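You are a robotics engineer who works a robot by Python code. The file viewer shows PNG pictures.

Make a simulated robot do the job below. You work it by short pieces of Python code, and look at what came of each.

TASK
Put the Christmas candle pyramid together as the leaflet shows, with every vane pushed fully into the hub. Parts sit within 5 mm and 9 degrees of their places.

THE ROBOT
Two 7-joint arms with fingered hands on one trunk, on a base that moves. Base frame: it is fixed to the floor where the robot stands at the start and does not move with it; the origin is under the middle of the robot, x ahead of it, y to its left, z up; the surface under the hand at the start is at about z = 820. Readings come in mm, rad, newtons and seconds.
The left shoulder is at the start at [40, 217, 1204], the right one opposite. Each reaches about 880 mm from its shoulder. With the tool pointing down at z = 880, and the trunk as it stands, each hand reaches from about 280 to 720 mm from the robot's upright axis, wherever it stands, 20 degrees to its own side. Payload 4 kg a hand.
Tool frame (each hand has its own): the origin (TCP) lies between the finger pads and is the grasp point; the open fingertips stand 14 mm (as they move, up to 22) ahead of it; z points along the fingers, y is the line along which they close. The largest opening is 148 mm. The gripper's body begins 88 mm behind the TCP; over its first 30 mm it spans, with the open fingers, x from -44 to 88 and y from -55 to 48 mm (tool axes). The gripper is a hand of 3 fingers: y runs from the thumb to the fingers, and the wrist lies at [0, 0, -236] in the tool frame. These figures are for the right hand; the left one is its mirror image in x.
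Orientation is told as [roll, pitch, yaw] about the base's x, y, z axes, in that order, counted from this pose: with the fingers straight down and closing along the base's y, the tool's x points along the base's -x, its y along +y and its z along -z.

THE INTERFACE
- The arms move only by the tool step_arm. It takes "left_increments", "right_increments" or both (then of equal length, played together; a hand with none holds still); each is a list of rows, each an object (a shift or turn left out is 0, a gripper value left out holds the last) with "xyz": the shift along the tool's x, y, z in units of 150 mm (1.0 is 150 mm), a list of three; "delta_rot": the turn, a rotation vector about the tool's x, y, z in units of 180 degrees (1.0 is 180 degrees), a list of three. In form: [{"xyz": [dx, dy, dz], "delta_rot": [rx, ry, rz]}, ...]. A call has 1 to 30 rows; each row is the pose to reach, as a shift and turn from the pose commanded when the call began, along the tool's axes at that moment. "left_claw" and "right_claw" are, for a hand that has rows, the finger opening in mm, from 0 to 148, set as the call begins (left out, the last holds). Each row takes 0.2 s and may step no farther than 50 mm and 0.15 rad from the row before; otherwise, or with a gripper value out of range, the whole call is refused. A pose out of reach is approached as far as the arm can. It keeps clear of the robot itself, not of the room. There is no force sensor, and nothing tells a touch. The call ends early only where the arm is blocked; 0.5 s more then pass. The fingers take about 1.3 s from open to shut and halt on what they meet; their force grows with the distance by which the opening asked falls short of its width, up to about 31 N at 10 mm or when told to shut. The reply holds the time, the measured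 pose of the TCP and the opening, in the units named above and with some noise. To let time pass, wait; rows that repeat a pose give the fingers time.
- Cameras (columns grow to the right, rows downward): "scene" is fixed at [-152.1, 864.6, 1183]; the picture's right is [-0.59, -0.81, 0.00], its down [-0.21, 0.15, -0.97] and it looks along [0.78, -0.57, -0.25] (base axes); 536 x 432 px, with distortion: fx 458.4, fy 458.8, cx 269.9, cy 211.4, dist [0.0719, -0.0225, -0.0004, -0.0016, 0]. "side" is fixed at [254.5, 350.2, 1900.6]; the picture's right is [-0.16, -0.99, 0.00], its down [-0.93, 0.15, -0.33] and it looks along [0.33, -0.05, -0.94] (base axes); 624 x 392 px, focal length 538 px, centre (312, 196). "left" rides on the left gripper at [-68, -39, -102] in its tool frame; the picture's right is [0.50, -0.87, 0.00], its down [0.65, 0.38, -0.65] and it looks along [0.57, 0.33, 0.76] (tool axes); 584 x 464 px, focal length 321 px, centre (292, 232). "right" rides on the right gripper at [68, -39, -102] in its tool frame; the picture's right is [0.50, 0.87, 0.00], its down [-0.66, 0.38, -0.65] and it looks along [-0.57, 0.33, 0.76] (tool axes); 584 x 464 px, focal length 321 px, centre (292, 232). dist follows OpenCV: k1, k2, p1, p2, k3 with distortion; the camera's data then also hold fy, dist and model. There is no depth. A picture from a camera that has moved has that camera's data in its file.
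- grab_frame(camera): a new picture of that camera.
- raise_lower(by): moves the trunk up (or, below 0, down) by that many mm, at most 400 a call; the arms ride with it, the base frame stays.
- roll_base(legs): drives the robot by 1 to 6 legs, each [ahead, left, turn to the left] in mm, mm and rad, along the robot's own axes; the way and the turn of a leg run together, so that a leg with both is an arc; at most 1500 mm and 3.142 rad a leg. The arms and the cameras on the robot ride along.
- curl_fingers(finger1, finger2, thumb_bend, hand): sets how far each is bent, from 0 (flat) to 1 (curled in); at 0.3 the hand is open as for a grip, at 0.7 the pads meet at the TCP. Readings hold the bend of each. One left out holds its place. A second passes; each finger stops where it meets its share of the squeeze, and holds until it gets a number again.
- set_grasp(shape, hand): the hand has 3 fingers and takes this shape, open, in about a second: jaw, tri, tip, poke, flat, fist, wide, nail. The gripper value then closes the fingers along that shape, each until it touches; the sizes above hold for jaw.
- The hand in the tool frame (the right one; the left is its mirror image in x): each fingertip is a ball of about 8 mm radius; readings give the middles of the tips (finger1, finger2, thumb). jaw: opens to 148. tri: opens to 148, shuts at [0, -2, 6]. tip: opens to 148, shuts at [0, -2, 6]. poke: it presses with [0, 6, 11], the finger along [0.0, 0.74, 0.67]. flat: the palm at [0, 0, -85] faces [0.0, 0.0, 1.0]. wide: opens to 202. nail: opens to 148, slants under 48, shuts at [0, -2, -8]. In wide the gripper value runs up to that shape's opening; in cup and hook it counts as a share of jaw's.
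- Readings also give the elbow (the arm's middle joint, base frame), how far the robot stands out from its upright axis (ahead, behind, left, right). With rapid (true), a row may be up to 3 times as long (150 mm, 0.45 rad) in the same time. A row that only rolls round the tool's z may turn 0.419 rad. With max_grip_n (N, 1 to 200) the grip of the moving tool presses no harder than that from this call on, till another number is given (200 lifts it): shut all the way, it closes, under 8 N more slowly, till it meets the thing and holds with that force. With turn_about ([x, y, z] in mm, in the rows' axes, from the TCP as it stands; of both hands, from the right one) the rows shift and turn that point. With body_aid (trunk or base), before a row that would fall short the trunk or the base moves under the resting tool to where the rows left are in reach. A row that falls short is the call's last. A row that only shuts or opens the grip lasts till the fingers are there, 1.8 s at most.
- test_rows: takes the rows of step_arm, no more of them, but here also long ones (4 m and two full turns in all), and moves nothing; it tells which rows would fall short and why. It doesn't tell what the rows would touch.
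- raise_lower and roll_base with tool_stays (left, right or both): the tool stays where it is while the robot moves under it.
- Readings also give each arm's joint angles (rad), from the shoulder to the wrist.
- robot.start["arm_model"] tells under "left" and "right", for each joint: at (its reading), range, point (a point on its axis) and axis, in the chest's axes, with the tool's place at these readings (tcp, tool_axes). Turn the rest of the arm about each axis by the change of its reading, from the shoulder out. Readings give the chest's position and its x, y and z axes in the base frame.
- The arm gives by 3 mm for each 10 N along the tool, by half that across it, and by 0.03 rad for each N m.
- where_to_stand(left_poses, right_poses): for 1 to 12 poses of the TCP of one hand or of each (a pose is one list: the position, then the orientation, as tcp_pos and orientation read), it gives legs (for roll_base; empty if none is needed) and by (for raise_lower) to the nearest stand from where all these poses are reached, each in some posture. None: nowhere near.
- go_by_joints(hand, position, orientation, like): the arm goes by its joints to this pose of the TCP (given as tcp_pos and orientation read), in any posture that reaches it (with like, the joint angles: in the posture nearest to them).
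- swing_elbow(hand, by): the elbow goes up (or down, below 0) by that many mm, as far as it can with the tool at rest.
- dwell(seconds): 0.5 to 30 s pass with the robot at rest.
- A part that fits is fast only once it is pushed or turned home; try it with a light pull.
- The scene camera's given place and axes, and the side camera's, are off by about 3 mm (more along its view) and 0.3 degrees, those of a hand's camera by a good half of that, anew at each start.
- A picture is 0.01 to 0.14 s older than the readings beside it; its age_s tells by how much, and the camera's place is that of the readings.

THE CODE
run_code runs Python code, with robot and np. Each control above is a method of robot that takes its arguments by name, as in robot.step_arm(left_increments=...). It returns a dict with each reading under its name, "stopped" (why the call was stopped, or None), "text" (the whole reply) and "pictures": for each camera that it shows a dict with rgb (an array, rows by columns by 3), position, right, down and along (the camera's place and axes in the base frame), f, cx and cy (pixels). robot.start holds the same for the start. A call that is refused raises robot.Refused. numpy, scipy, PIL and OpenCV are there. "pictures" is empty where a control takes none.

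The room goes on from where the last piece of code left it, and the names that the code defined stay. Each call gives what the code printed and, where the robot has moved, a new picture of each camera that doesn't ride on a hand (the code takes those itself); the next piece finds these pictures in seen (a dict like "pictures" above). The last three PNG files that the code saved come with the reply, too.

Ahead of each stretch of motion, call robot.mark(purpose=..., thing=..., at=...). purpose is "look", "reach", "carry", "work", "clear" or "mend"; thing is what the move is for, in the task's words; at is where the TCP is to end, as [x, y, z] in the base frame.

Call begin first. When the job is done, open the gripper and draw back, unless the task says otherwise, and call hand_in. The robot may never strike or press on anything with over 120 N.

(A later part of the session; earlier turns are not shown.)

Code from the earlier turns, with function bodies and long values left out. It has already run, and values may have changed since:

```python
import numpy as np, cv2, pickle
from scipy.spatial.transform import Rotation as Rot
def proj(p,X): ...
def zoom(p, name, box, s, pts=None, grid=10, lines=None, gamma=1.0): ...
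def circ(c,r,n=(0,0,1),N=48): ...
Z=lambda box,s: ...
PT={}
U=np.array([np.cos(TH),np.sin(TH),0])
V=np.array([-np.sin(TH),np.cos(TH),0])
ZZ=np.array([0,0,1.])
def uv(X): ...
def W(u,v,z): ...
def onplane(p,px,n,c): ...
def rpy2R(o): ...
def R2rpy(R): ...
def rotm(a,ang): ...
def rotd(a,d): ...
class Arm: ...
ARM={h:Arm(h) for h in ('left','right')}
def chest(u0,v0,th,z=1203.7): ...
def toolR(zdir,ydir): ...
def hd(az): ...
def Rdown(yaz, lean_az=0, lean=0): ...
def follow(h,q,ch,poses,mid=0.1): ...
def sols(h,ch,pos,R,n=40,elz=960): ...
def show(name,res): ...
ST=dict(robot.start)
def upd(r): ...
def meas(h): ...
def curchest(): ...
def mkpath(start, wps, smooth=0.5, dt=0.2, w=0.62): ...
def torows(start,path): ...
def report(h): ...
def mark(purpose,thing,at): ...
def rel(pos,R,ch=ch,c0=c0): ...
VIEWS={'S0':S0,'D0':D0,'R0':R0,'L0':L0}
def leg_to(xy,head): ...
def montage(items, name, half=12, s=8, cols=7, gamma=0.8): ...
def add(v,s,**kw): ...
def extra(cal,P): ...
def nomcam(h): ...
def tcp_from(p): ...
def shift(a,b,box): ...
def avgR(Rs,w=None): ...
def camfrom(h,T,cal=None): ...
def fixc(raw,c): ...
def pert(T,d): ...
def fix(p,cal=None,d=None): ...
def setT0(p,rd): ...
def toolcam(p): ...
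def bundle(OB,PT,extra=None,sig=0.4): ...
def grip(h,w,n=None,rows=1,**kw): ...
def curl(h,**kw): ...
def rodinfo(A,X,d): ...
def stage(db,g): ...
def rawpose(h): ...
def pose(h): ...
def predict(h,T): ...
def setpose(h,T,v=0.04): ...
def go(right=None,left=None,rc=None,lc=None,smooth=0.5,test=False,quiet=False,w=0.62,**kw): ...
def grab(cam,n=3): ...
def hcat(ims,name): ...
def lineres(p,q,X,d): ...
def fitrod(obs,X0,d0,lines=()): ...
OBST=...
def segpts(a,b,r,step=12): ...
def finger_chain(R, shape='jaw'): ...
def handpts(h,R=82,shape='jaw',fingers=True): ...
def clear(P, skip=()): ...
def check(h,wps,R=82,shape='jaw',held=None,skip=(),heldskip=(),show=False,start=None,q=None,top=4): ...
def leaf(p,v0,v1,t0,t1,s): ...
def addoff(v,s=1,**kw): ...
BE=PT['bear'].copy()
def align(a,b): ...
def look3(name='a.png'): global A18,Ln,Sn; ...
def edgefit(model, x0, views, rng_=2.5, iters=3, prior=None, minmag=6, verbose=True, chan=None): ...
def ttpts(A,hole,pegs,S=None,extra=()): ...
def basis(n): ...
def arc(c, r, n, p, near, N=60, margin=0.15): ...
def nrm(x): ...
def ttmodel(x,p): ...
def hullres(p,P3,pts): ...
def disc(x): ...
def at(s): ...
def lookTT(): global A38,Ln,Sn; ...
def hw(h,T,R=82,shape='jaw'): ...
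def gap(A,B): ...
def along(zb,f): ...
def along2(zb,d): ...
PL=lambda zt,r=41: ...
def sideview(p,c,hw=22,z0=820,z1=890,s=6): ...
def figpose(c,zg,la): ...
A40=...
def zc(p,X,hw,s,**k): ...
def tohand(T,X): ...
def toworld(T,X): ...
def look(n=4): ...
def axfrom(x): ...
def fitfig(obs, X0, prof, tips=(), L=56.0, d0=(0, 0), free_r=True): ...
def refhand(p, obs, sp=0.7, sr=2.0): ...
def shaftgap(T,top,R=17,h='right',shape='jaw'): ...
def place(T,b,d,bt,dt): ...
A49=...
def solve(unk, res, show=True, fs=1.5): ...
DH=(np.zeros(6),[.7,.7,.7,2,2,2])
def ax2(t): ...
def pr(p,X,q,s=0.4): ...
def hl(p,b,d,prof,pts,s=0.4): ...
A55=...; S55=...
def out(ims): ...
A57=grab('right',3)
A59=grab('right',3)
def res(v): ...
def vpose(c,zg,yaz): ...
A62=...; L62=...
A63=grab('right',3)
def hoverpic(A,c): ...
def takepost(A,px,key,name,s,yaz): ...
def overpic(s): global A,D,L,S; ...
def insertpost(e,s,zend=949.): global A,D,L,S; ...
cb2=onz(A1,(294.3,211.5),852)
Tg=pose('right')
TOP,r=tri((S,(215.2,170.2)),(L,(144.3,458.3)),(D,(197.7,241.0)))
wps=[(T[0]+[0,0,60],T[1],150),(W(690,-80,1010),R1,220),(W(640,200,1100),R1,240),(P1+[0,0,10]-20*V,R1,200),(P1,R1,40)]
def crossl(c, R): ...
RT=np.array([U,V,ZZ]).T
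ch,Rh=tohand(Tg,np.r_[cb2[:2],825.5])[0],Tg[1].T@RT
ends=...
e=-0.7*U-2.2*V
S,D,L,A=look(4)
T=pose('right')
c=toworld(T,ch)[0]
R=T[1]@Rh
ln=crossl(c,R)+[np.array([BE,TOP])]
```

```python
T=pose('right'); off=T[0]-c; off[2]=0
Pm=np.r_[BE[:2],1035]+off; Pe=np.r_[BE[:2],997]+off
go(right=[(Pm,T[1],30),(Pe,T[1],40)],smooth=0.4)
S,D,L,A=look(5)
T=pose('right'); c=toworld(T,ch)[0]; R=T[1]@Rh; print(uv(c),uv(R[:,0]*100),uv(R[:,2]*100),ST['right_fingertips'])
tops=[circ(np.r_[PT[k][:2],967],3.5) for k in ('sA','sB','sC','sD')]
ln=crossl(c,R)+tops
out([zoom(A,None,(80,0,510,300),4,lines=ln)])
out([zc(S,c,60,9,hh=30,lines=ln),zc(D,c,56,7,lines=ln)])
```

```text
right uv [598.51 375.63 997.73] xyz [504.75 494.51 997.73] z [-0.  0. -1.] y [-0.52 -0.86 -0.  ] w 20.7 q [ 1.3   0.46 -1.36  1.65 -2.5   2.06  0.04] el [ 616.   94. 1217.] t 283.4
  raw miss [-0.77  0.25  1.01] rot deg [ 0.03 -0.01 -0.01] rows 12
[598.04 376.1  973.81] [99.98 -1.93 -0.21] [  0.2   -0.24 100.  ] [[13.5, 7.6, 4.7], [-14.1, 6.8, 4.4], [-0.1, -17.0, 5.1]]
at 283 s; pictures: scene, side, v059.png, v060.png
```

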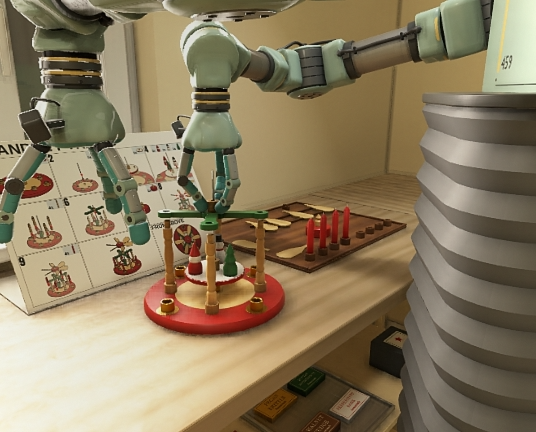

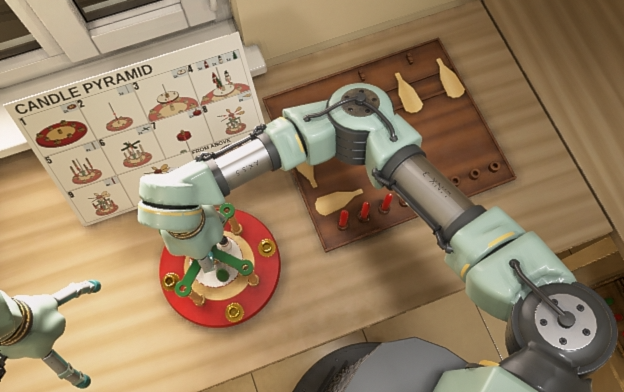

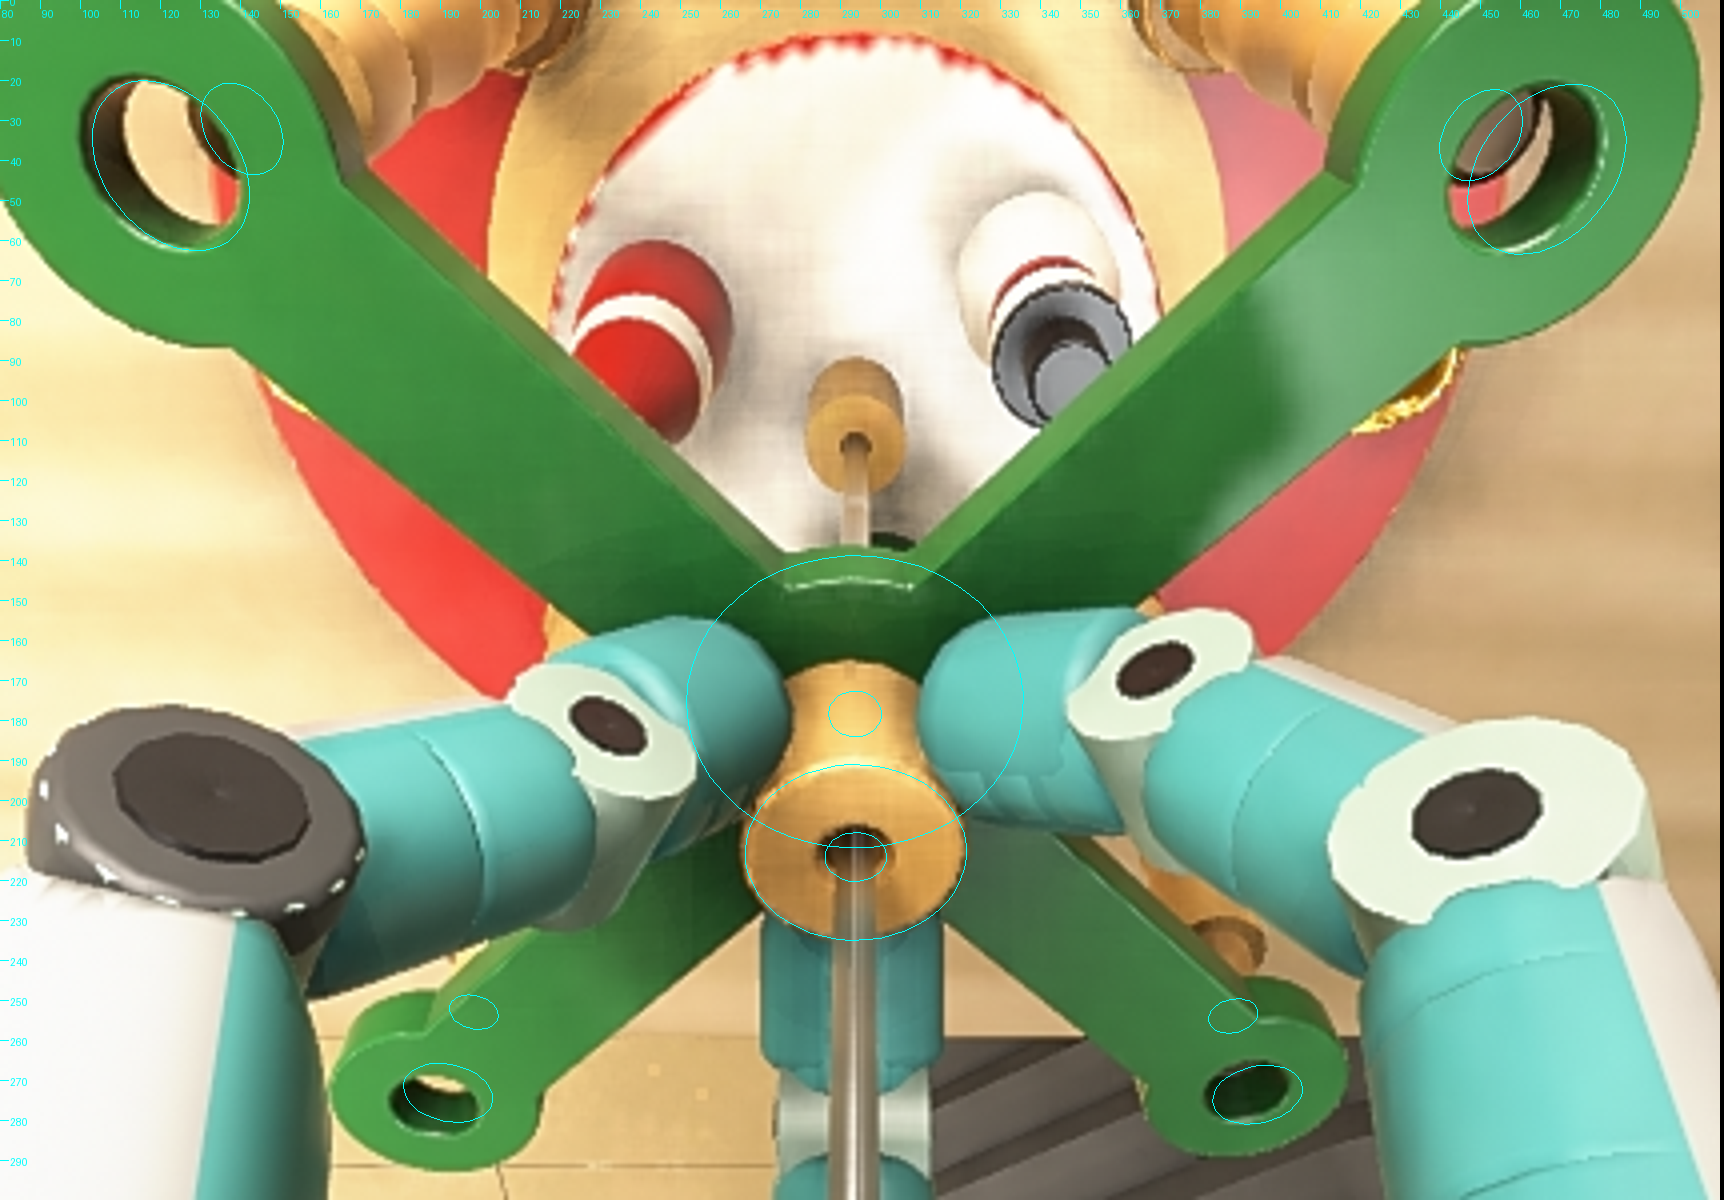

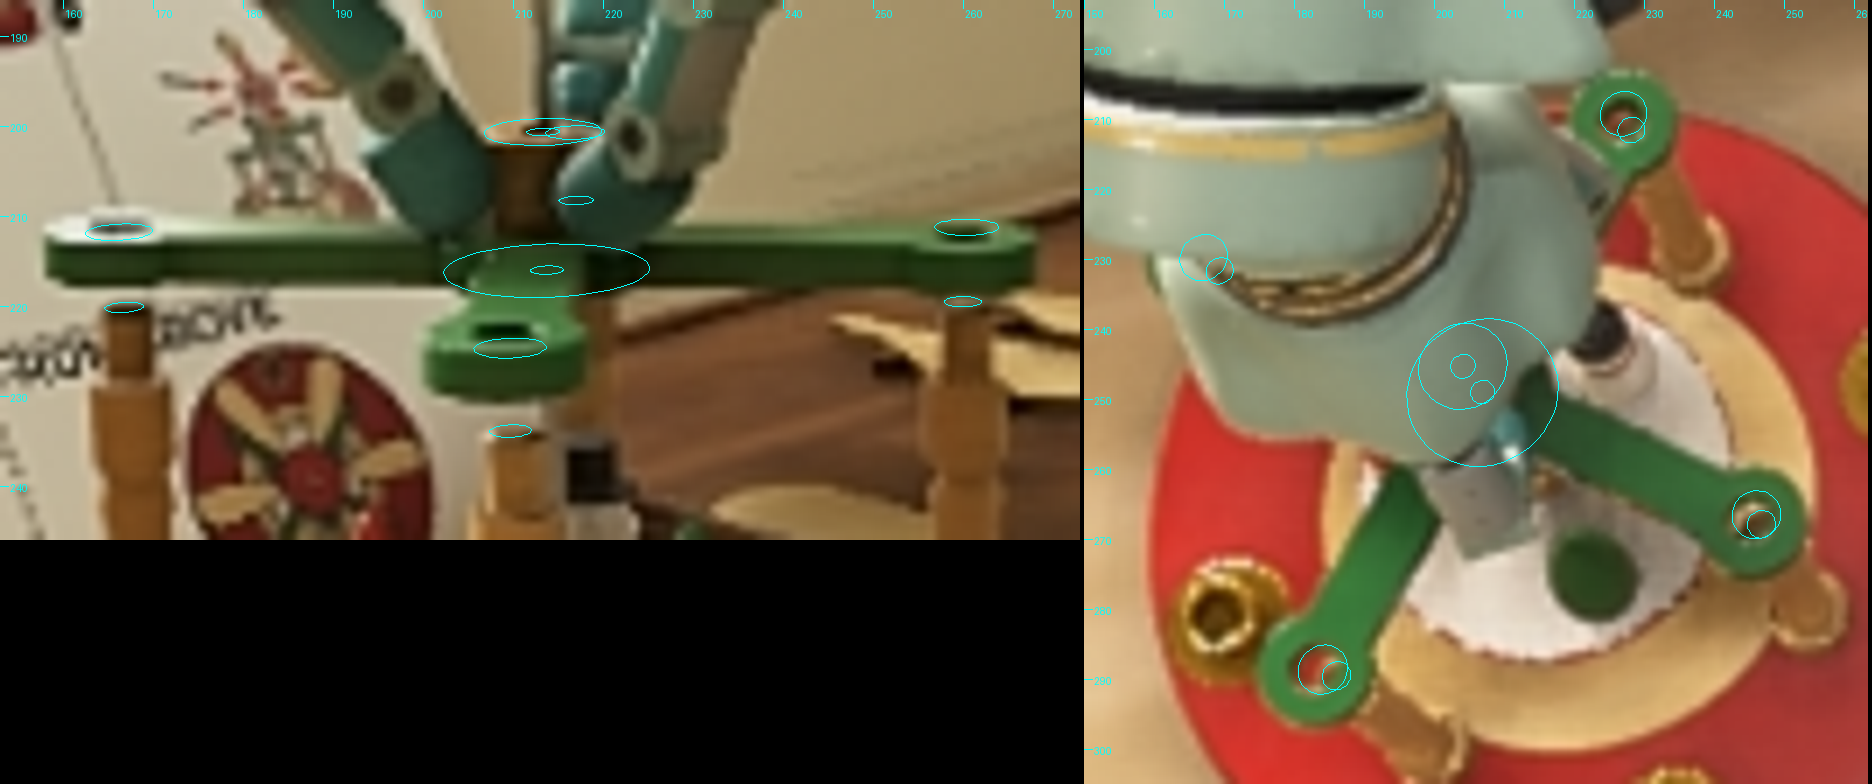

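```python
def xh(v,a,h=7.8,r=78.3):
    R=Rot.from_rotvec(RT@np.radians(v['dr'])).as_matrix()@RT
    return v['c']+R@np.array([r*np.cos(np.radians(a)),r*np.sin(np.radians(a)),h])
def res(v):
    A_=fix(A,None,v['d'])
    r=[pr(A_,xh(v,a),q,0.6) for a,q in ((45,(119.8,40.7)),(315,(461,41)),(135,(188,276)),(225,(391.3,273)))]+[pr(A_,xh(v,0,26.5,0),(293.5,212.8))]
    r+=[pr(S,xh(v,a),q) for a,q in ((45,(166.3,211.3)),(135,(208.8,222.7)),(225,(259.7,212.0)))]
    r+=[pr(D,xh(v,a),q) for a,q in ((315,(227.3,209.8)),(225,(245.3,267.6)),(135,(182.8,298.8)))]
    r+=[pr(A_,v['tD'],(138,32),1),pr(A_,v['tA'],(451.7,34),1),pr(S,v['tD'],(167.3,220)),pr(S,v['tC'],(210.2,234)),pr(S,v['tB'],(260.2,219.5)),
        pr(D,v['tA'],(228.2,211.6)),pr(D,v['tD'],(169.6,231.6)),pr(D,v['tC'],(185.8,289.5)),pr(D,v['tB'],(246.8,268))]
    return r
unk={'d':DH,'c':(c,None),'dr':(np.zeros(3),None)}
for k in 'ABCD': unk['t'+k]=(np.r_[PT['s'+k][:2],967],[2,2,0.5])
v=solve(unk,res)
for k,a in zip('ABCD',(315,225,135,45)): print(k,uv(xh(v,a,0)-v['t'+k]).round(1),uv(v['t'+k]-PT['s'+k]).round(1))
```

```text
res [-0.2 -0.8] | [-0.1  0.9] | [0.4 0.8] | [ 0.4 -0.6] | [-0.4  0.2] | [-1.   0.2] | [0.2 0.7] | [1. 0.] | [-0.3  1. ] | [ 0.6 -0.9] | [  0.5 -25.8] | [ 1.1 -0.1] | [-0.3 -0.3] | [-1.3  0.1] | [-0.9 -0.2] | [-0.2  0.1] | [0.7 0.2] | [-0.8  0.6] | [0.9 0.4] | [0.2 0. ]
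{'d': ([-0.48, -0.15, -0.07, -0.13, 0.36, -0.67], [0.37, 0.28, 0.39, 1.94, 1.97, 1.88]), 'c': ([597.73, 377.22, 973.69], [0.37, 0.27, 0.35]), 'dr': ([2.15, 1.2, -1.55], [0.23, 0.22, 0.14]), 'tA': ([652.1, 319.3, 967.16], [0.43, 0.47, 0.49]), 'tB': ([542.11, 321.94, 967.03], [0.61, 0.54, 0.42]), 'tC': ([544.42, 432.12, 967.0], [0.64, 0.58, 0.4]), 'tD': ([654.61, 430.06, 967.27], [0.44, 0.44, 0.41])}
A [-0.6  1.1  3.3] [ -0.4  -0.4 113.9]
B [-1.2  1.5  5.8] [ -0.3  -0.  113.7]
C [-0.5  1.9  9.9] [ -0.2  -0.  113.7]
D [-0.   1.   7.3] [ -0.2   0.2 114. ]
at 283 s; pictures: none, as the robot has not moved
```

```python
T=fix(A,None,v['d'])['T']; setpose('right',T,0.1)
Rx=Rot.from_rotvec(RT@np.radians(v['dr'])).as_matrix()@RT
ch,Rh=tohand(T,v['c'])[0],T[1].T@Rx
ct=np.mean([v['t'+k] for k in 'ABCD'],0); Rt_=rotd(ZZ,-1.2)@RT
Rn_=Rt_@Rh.T
f=lambda z:np.r_[ct[:2],z]-Rn_@ch
go(right=[(f(970),Rn_,12),(f(962),Rn_,10),(f(952.5),Rn_,12)],smooth=0.3)
A0=A; S,D,L,A=look(5)
T=pose('right'); c=toworld(T,ch)[0]; R=T[1]@Rh; print(uv(c),uv(R[:,0]*100),uv(R[:,2]*100),ST['right_fingertips'])
ln=crossl(c,R)+tops
out([zoom(A,None,(80,0,510,300),3,lines=ln)])
out([zc(S,c,60,9,hh=30),zc(L,c,110,4,hh=70)])
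```

```text
right uv [597.84 374.62 977.38] xyz [504.31 493.38 977.38] z [ 0.02 -0.04 -1.  ] y [-0.51 -0.86  0.02] w 20.8 q [ 1.31  0.43 -1.43  1.62 -2.5   2.02  0.07] el [ 613.  101. 1212.] t 286.4
  raw miss [-0.58 -1.07  1.88] rot deg [-0.28 -0.26 -0.27] rows 12
[598.1  375.29 953.37] [99.97 -2.33  0.23] [ -0.23   0.25 100.  ] [[13.1, 7.2, 4.2], [-14.1, 6.8, 4.4], [-0.1, -17.0, 5.1]]
at 286 s; pictures: scene, side, v061.png, v062.png
```

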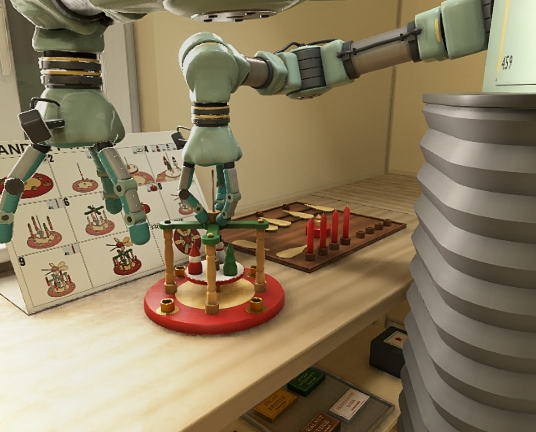

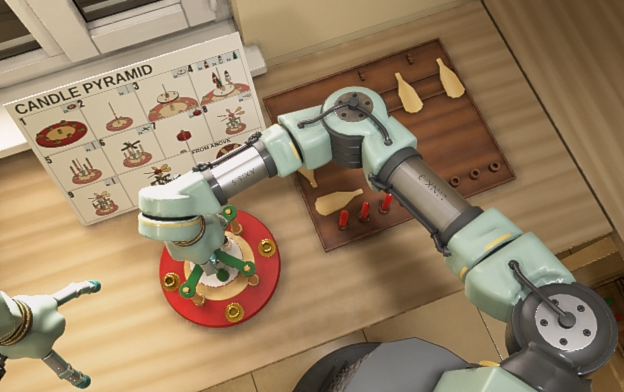

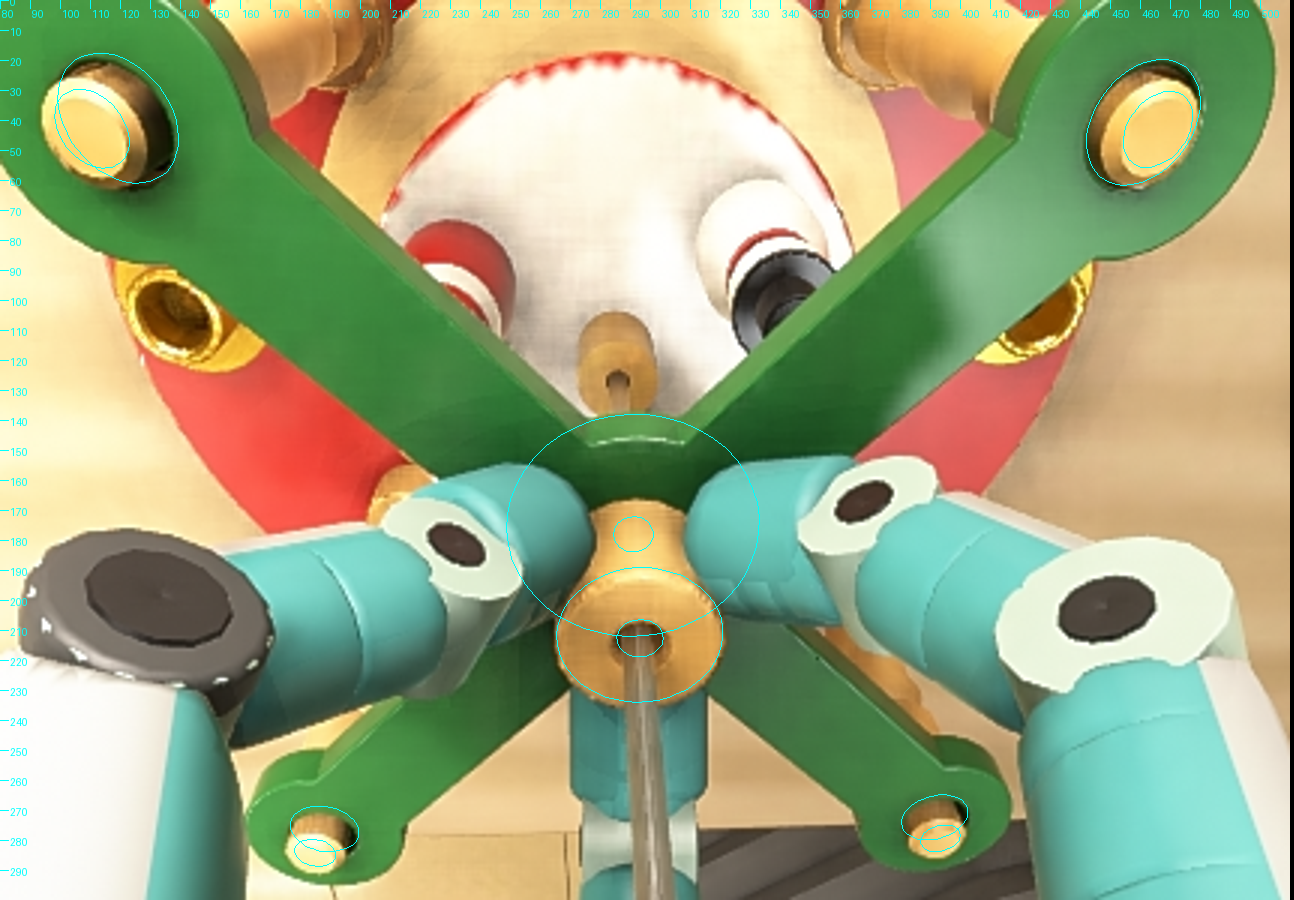

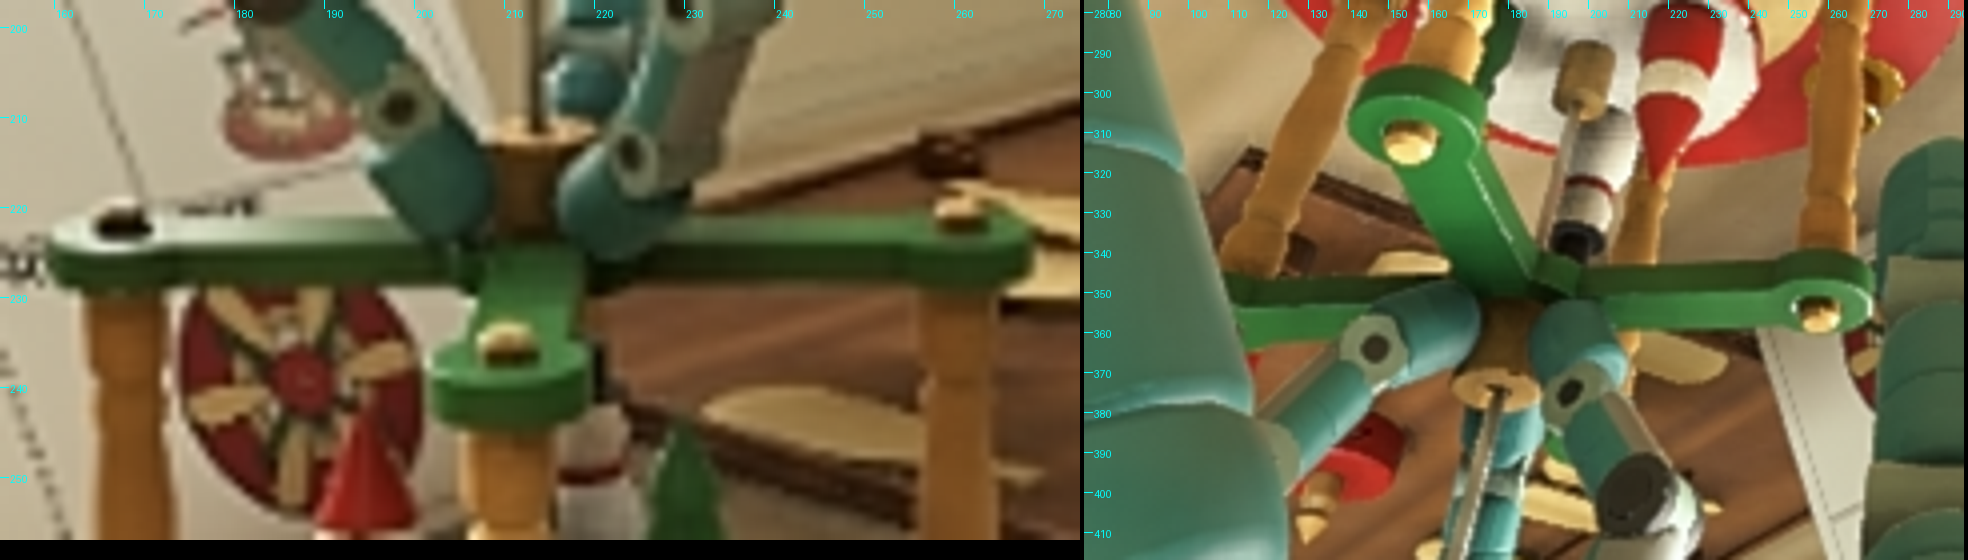

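```python
hubc=W(677,-40.5,825.5); print([k for k in PT if 'h' in k])
ims=[]
cand=dict(VIEWS); cand.update(A40=A40,A55=A55,A57=A57,A59=A59,A62=A62,A49=A49,A63=A63,S55=S55,L62=L62)
for nm,p in cand.items():
    q=proj(p,np.array([hubc,hubc+[0,0,55]])); dep=(hubc-p['position'])@p['along']
    if dep>0 and (q>0).all() and (q[:,0]<584).all() and (q[:,1]<464).all() and p['cam']!='side':
        el=np.degrees(np.arcsin((p['position'][2]-850)/np.linalg.norm(p['position']-hubc))); print(nm,round(dep),round(el)); ims.append((nm,sideview(p,hubc,hw=38,z0=815,z1=890,s=5)))
out([i for n_,i in ims[:5]]); out([i for n_,i in ims[5:10]])
if len(ims)>10: out([i for n_,i in ims[10:15]])
```

```text
['hubtip', 'shA', 'shB']
S0 1162 16
R0 508 46
L1 311 49
L2 636 21
R1 320 60
L3 664 19
R2 297 58
L4 718 23
A55 197 41
A57 156 32
A59 175 39
S55 1162 16
L62 671 20
at 286 s; pictures: v063.png, v064.png, v065.png
```

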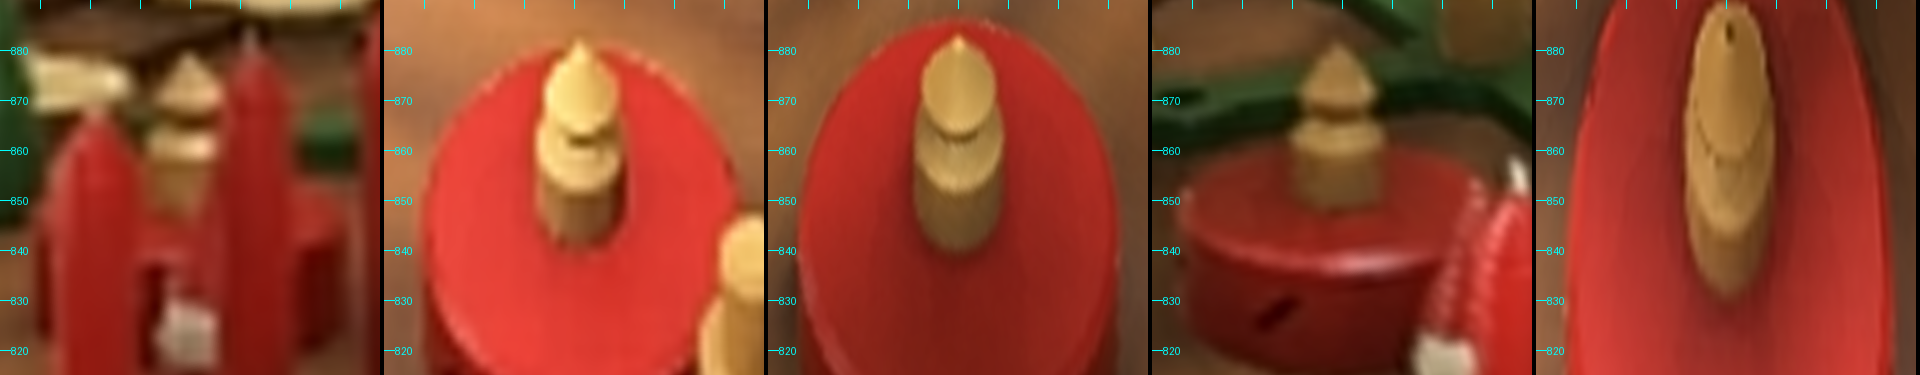

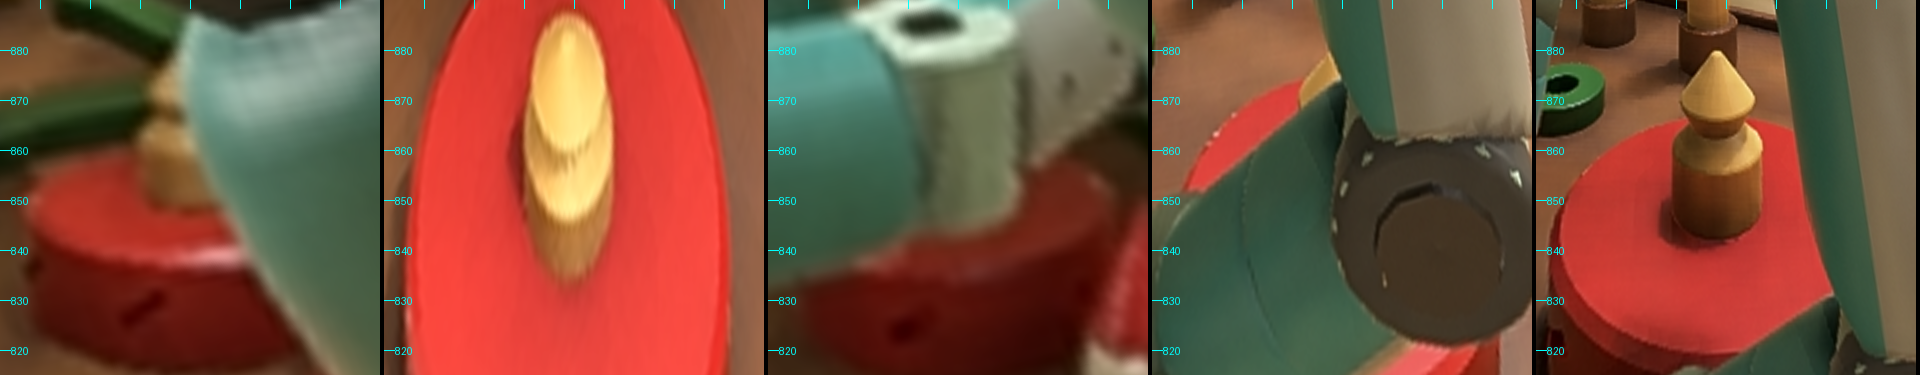

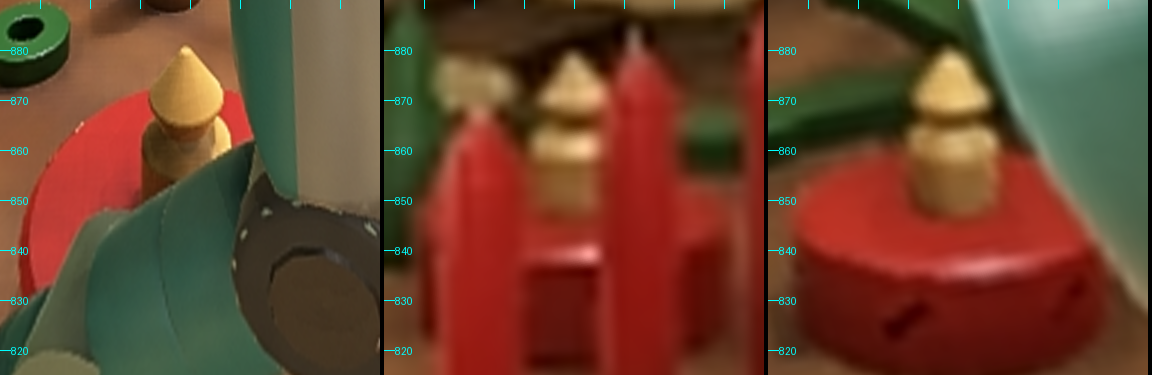

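```python
def vanetool(phi,zc_=1047,rad=93,opt='f1',pitch=30):
    yaz=phi-60 if opt=='f1' else phi-180
    R=Rdown(yaz,phi-90,pitch); return np.r_[BE[:2],zc_]+rad*hd(phi)-6*R[:,2],R
OB0=dict(OBST); OBST['shaft']=(598.6,375.9,32,1092); OBST['frame']=(598.6,375.9,92,982)
q0=np.array(ST['right_joint angles'])
for opt in ('f1',):
  for phi in (240,270,300,330,0):
    P,R=vanetool(phi,opt=opt); print(opt,phi,end=' ')
    st=(W(700,150,1080),Rdown(200))
    q=ARM['right'].ik(q0,curchest()[1].T@(st[0]-curchest()[0]),curchest()[1].T@st[1],it=200,mid=0.05)[0]
    q=check('right',[(P+hd(phi)*40+[0,0,20],R),(P,R)],R=30,start=st,q=q,top=2)
    c_,Rc2=curchest(); print('     elbow',uv(c_+Rc2@ARM['right'].fk(q)[2][3]).round(),'wrist',uv(P-236*R[:,2]).round())
print(ARM['right'].rg.T)
OBST=OB0
```

```text
f1 240 clear: [(('hand', 'shaft'), 30, 8), (('hand', 'frame'), 38, 8)] q [ 1.76  0.3  -1.95  2.07 -2.43  2.11  1.63] err 0.0
     elbow [ 606.  149. 1356.] wrist [ 447.  356. 1257.]
f1 270 clear: [(('hand', 'shaft'), 30, 7), (('hand', 'frame'), 38, 7)] q [ 1.73  0.54 -1.94  2.24 -2.68  1.99  1.17] err 0.0
     elbow [ 630.   65. 1342.] wrist [ 478.  283. 1257.]
f1 300 clear: [(('hand', 'shaft'), 30, 10), (('hand', 'frame'), 38, 10)] q [ 1.61  0.79 -1.79  2.21 -2.7   1.67  0.57] err 0.0
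     elbow [ 634.  -24. 1305.] wrist [ 540.  235. 1257.]
f1 330 clear: [(('hand', 'shaft'), 30, 14), (('hand', 'frame'), 38, 14)] q [ 1.5   0.87 -1.62  1.98 -2.37  1.29 -0.11] err 0.0
     elbow [ 630.  -54. 1280.] wrist [ 619.  225. 1257.]
f1 0 clear: [(('hand', 'shaft'), 30, 18), (('hand', 'frame'), 38, 18)] q [ 1.46  0.77 -1.54  1.64 -1.92  1.18 -0.97] err 0.0
     elbow [ 634.  -18. 1270.] wrist [ 692.  255. 1257.]
[[-1.15 -0.4  -2.57  0.03 -2.86 -2.86 -3.  ]
 [ 2.97  2.57  2.57  2.51  2.86  2.86  3.  ]]
at 286 s; pictures: none, as the robot has not moved
```

```python
T=pose('right'); OBST['shaft']=(598.6,375.9,3,1054); OBST['boss']=(598.4,375.9,11,981)
for k,a in zip('ABCD',(314,224,134,44)):
    for r_ in (25,45,62): OBST['arm%s%d'%(k,r_)]=(598.4+r_*np.cos(np.radians(a)),375.9+r_*np.sin(np.radians(a)),9,962)
    OBST['q'+k]=OBST['q'+k][:2]+(13,967)
hubc=W(677,-40.5,825.5)
Ph,Rh_=vpose(hubc,839,240)
wps=[(T[0]+25*ZZ,T[1],100),(T[0]+45*ZZ+70*hd(299),Rh_,160),(W(675,130,985),Rh_,240),(Ph+[0,0,80],Rh_,240),(Ph+[0,0,58],Rh_,80)]
check('right',wps[:3],R=30,top=5); check('right',wps[3:]+[(Ph,Rh_)],R=48,top=5,start=wps[2][:2])
if go(right=wps,test=True):
    mark('clear','green cross',wps[1][0]); grip('right',44)
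    mark('reach','hub',Ph); go(right=wps)
    S,D,L,A=look(6)
    def hubl(b,d=ZZ): return [circ(b,31.5,d),circ(b+24*d,31.5,d),circ(b+24*d,9,d),circ(b+36.5*d,9,d),np.array([b,b+54.5*d])]
    out([zoom(A,None,(210,40,380,230),6,lines=hubl(hubc),gamma=0.7),zoom(L,None,(110,370,170,420),12,gamma=.7,lines=hubl(hubc))])
    C=np.r_[BE[:2],990]; out([zc(S,C,60,8,hh=50),zc(D,C,56,7)])
```

```text
clear: [(('hand', 'armD25'), -3, 0), (('hand', 'armA25'), -1, 0), (('hand', 'armD45'), 3, 0), (('hand', 'armA45'), 3, 0), (('hand', 'armB25'), 4, 0)] q [ 1.47  1.1  -1.7   1.9  -2.18  1.65 -0.13] err 0.0
clear: [(('hand', 'table'), -3, 8), (('hand', 'hub'), 8, 6), (('hand', 'k4'), 19, 6), (('hand', 'k3'), 27, 3), (('hand', 'k2'), 33, 2)] q [ 0.87  1.36 -1.48  1.74 -2.17  1.19 -0.32] err 0.0
16 rows: ok
right width 49.0 tips [[24.9, 14.7, 6.1], [-26.3, 16.3, 6.3], [0.2, -32.5, 4.9]] bend [0.58, 0.57, 0.55] t 287.7
right uv [679.23 -39.54 902.21] xyz [672.06 106.07 902.21] z [-0.01 -0.01 -1.  ] y [-0.5  -0.87  0.01] w 45.0 q [ 0.94  1.45 -1.4   1.85 -2.17  1.36 -0.38] el [ 526. -247. 1260.] t 292.0
  raw miss [ 2.26  0.98 -0.8 ] rot deg [-0.3  0.3 -0.1] rows 16
at 292 s; pictures: scene, side, v066.png, v067.png
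```

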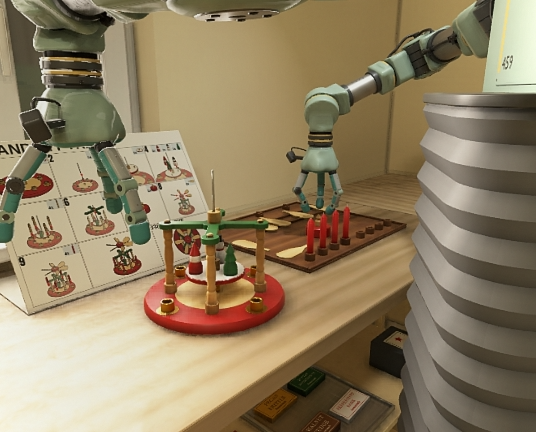

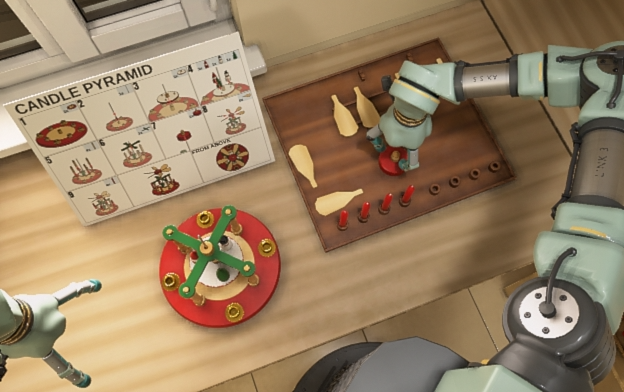

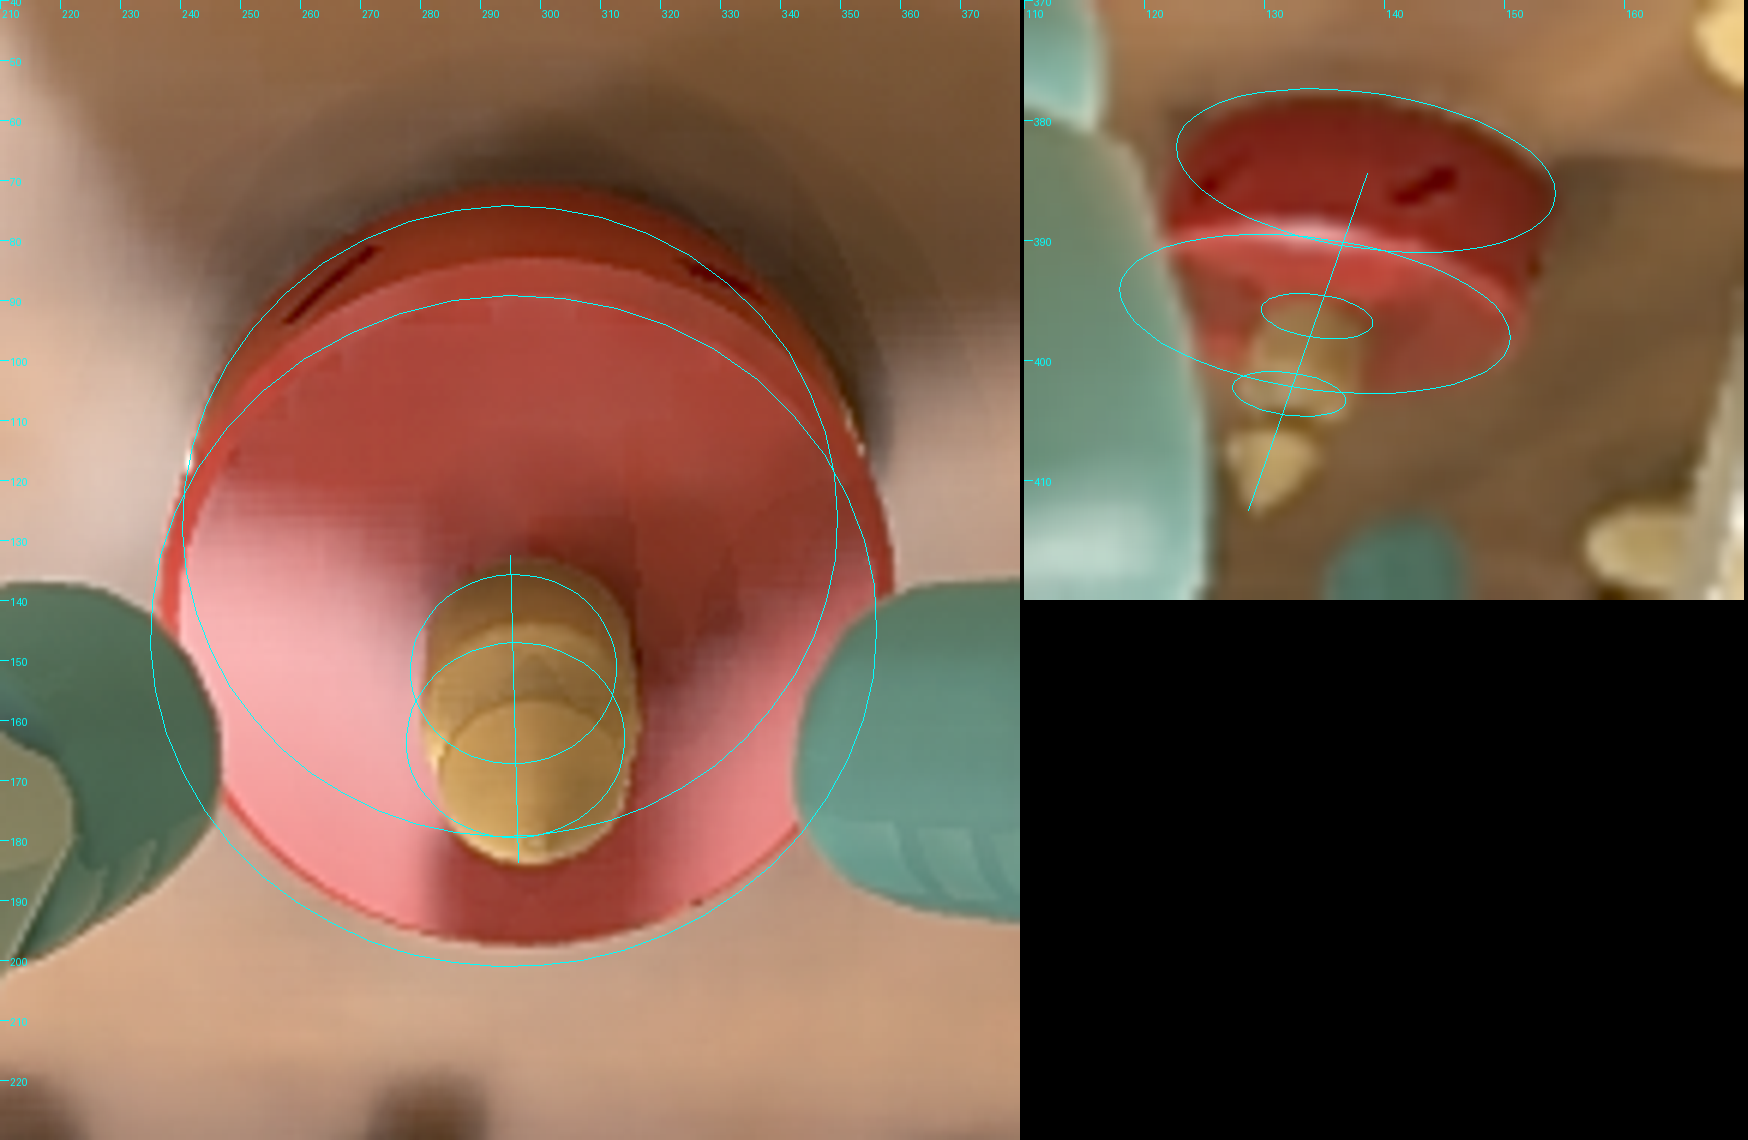

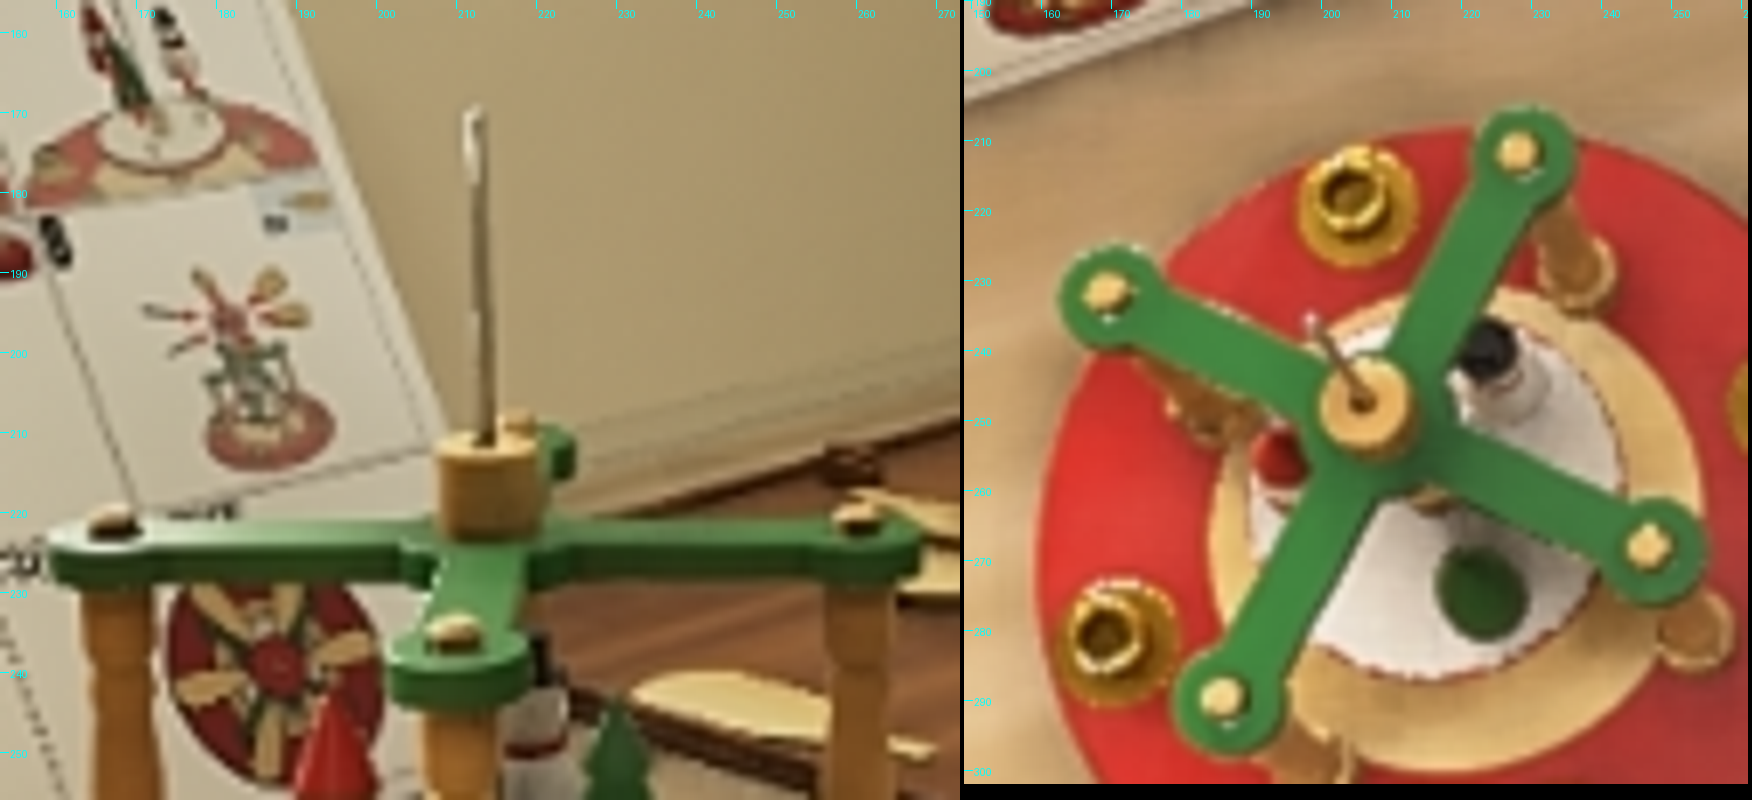

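```python
def slotpt(b,Rm,az,r,h,t=0,pitch=30):
    # point on the hub's side: t along the slot's length (toward az+90, rising)
    a=np.radians(az); er=np.array([np.cos(a),np.sin(a),0]); et=np.array([-np.sin(a),np.cos(a),0]); p=np.radians(pitch)
    y=t*np.cos(p); return b+Rm@(er*np.sqrt(r*r-y*y)+et*y+np.array([0,0,h+t*np.sin(p)]))
def res(v):
    A_=fix(A,None,v['d']); b=np.r_[v['b'],825.5]; R_=v['R']
    r=[hl(A_,b,ZZ,[(v['H'],v['R1'])],[(297.5,197.3),(270,191),(325,191.5),(239.5,140)]),
       hl(A_,b,ZZ,[(v['H2'],R_)],[(297,82.7),(236.8,140),(359,135),(262,94),(335,95)]),hl(A_,b,ZZ,[(0,R_)],[(297,70.7)]),
       hl(A_,b,ZZ,[(v['H'],v['rf'])],[(298,133),(281,146),(315,146)]),pr(A_,b+v['L']*ZZ,(298.5,180.5),1),pr(L,b+v['L']*ZZ,(129.3,412.7)),
       pr(A_,slotpt(b,RT,v['az']+60,R_,v['h'],v['w'],v['p']),(257.5,93.5)),pr(A_,slotpt(b,RT,v['az']+60,R_,v['h'],-v['w'],v['p']),(272.5,81.2)),
       pr(A_,slotpt(b,RT,v['az'],R_,v['h'],v['w'],v['p']),(324.5,83.5)),pr(A_,slotpt(b,RT,v['az'],R_,v['h'],-v['w'],v['p']),(337,90.5)),
       pr(L,slotpt(b,RT,v['az']+120,R_,v['h']),(143.3,385.4)),pr(L,slotpt(b,RT,v['az']+180,R_,v['h']),(125.7,384.7),1)]
    return r
v=solve({'d':DH,'b':(hubc[:2],1),'R':(32,2),'R1':(30,2),'H':(24,1),'H2':(22,2),'rf':(9,1),'L':(54.5,1),'az':(-30,None),'h':(12,2),'w':(5.5,2),'p':(30,10)},res)
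print(uv(np.r_[v['b'],0]))
```

```text
res [-0.5 -0.6  1.1  0.1] | [ 0.5 -1.  -0.1  0.2 -2. ] | [-1.] | [ 0.1 -0.3  0.2] | [0.6 0.5] | [-0.5 -0.3] | [ 1.1 -0.2] | [0.9 0.9] | [-2.4  1.2] | [ 0.  -0.8] | [-0.1 -0. ] | [ 0.8 -0.5]
{'d': ([-0.16, 0.32, 0.18, 0.57, -0.06, -0.02], [0.53, 0.56, 0.66, 2.01, 1.95, 2.0]), 'b': ([671.24, 104.08], [0.49, 0.56]), 'R': (32.31, 0.2), 'R1': (30.45, 0.26), 'H': (23.54, 0.56), 'H2': (20.97, 0.64), 'rf': (9.09, 0.15), 'L': (54.11, 0.53), 'az': (-29.85, 0.31), 'h': (12.5, 0.49), 'w': (4.75, 0.19), 'p': (26.72, 3.98)}
[678.   -41.31   0.  ]
at 292 s; pictures: none, as the robot has not moved
```

```python
HUB={k:float(v[k]) for k in ('R','R1','H','H2','rf','L','h','w')}
T=fix(A,None,v['d'])['T']; setpose('right',T,0.15); hubc=np.r_[v['b'],825.5]
Ph,Rh_=vpose(hubc,840,240)
go(right=[(Ph+[0,0,40],Rh_,40),(Ph,Rh_,70)],rc=78); A0=grab('right',2); Tg=pose('right')
grip('right',55,4.5); A1=grab('right',2)
mark('carry','hub',np.r_[BE[:2],1055]); T=pose('right'); del OBST['hub']
go(right=[(T[0]+[0,0,20],Rh_,50)],smooth=0.3); A2=grab('right',2); print(ST['right_fingertips'])
out([zoom(p,None,(190,90,400,300),3,gamma=.7) for p in (A0,A1,A2)])
```

```text
right uv [678.81 -41.51 845.62] xyz [672.07 104.05 845.62] z [-0.  0. -1.] y [-0.5  -0.87 -0.  ] w 77.9 q [ 0.83  1.38 -1.43  1.75 -2.17  1.2  -0.34] el [ 532. -230. 1235.] t 293.9
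  raw miss [ 1.21 -0.3  -0.57] rot deg [0.11 0.03 0.46] rows 8
right width 60.3 tips [[32.2, 19.2, 6.5], [-31.7, 18.3, 5.6], [-0.1, -36.9, 5.4]] bend [0.54, 0.54, 0.53] t 295.1
right uv [678.9  -42.14 865.71] xyz [672.29 103.45 865.71] z [-0.  0. -1.] y [-0.5  -0.87 -0.  ] w 60.0 q [ 0.86  1.41 -1.42  1.79 -2.17  1.25 -0.35] el [ 527. -236. 1244.] t 296.2
  raw miss [-0.42 -1.21  0.2 ] rot deg [ 0.1   0.03 -0.08] rows 4
[[32.2, 19.2, 6.5], [-31.7, 18.3, 5.6], [-0.1, -36.9, 5.4]]
at 296 s; pictures: scene, side, v068.png
```

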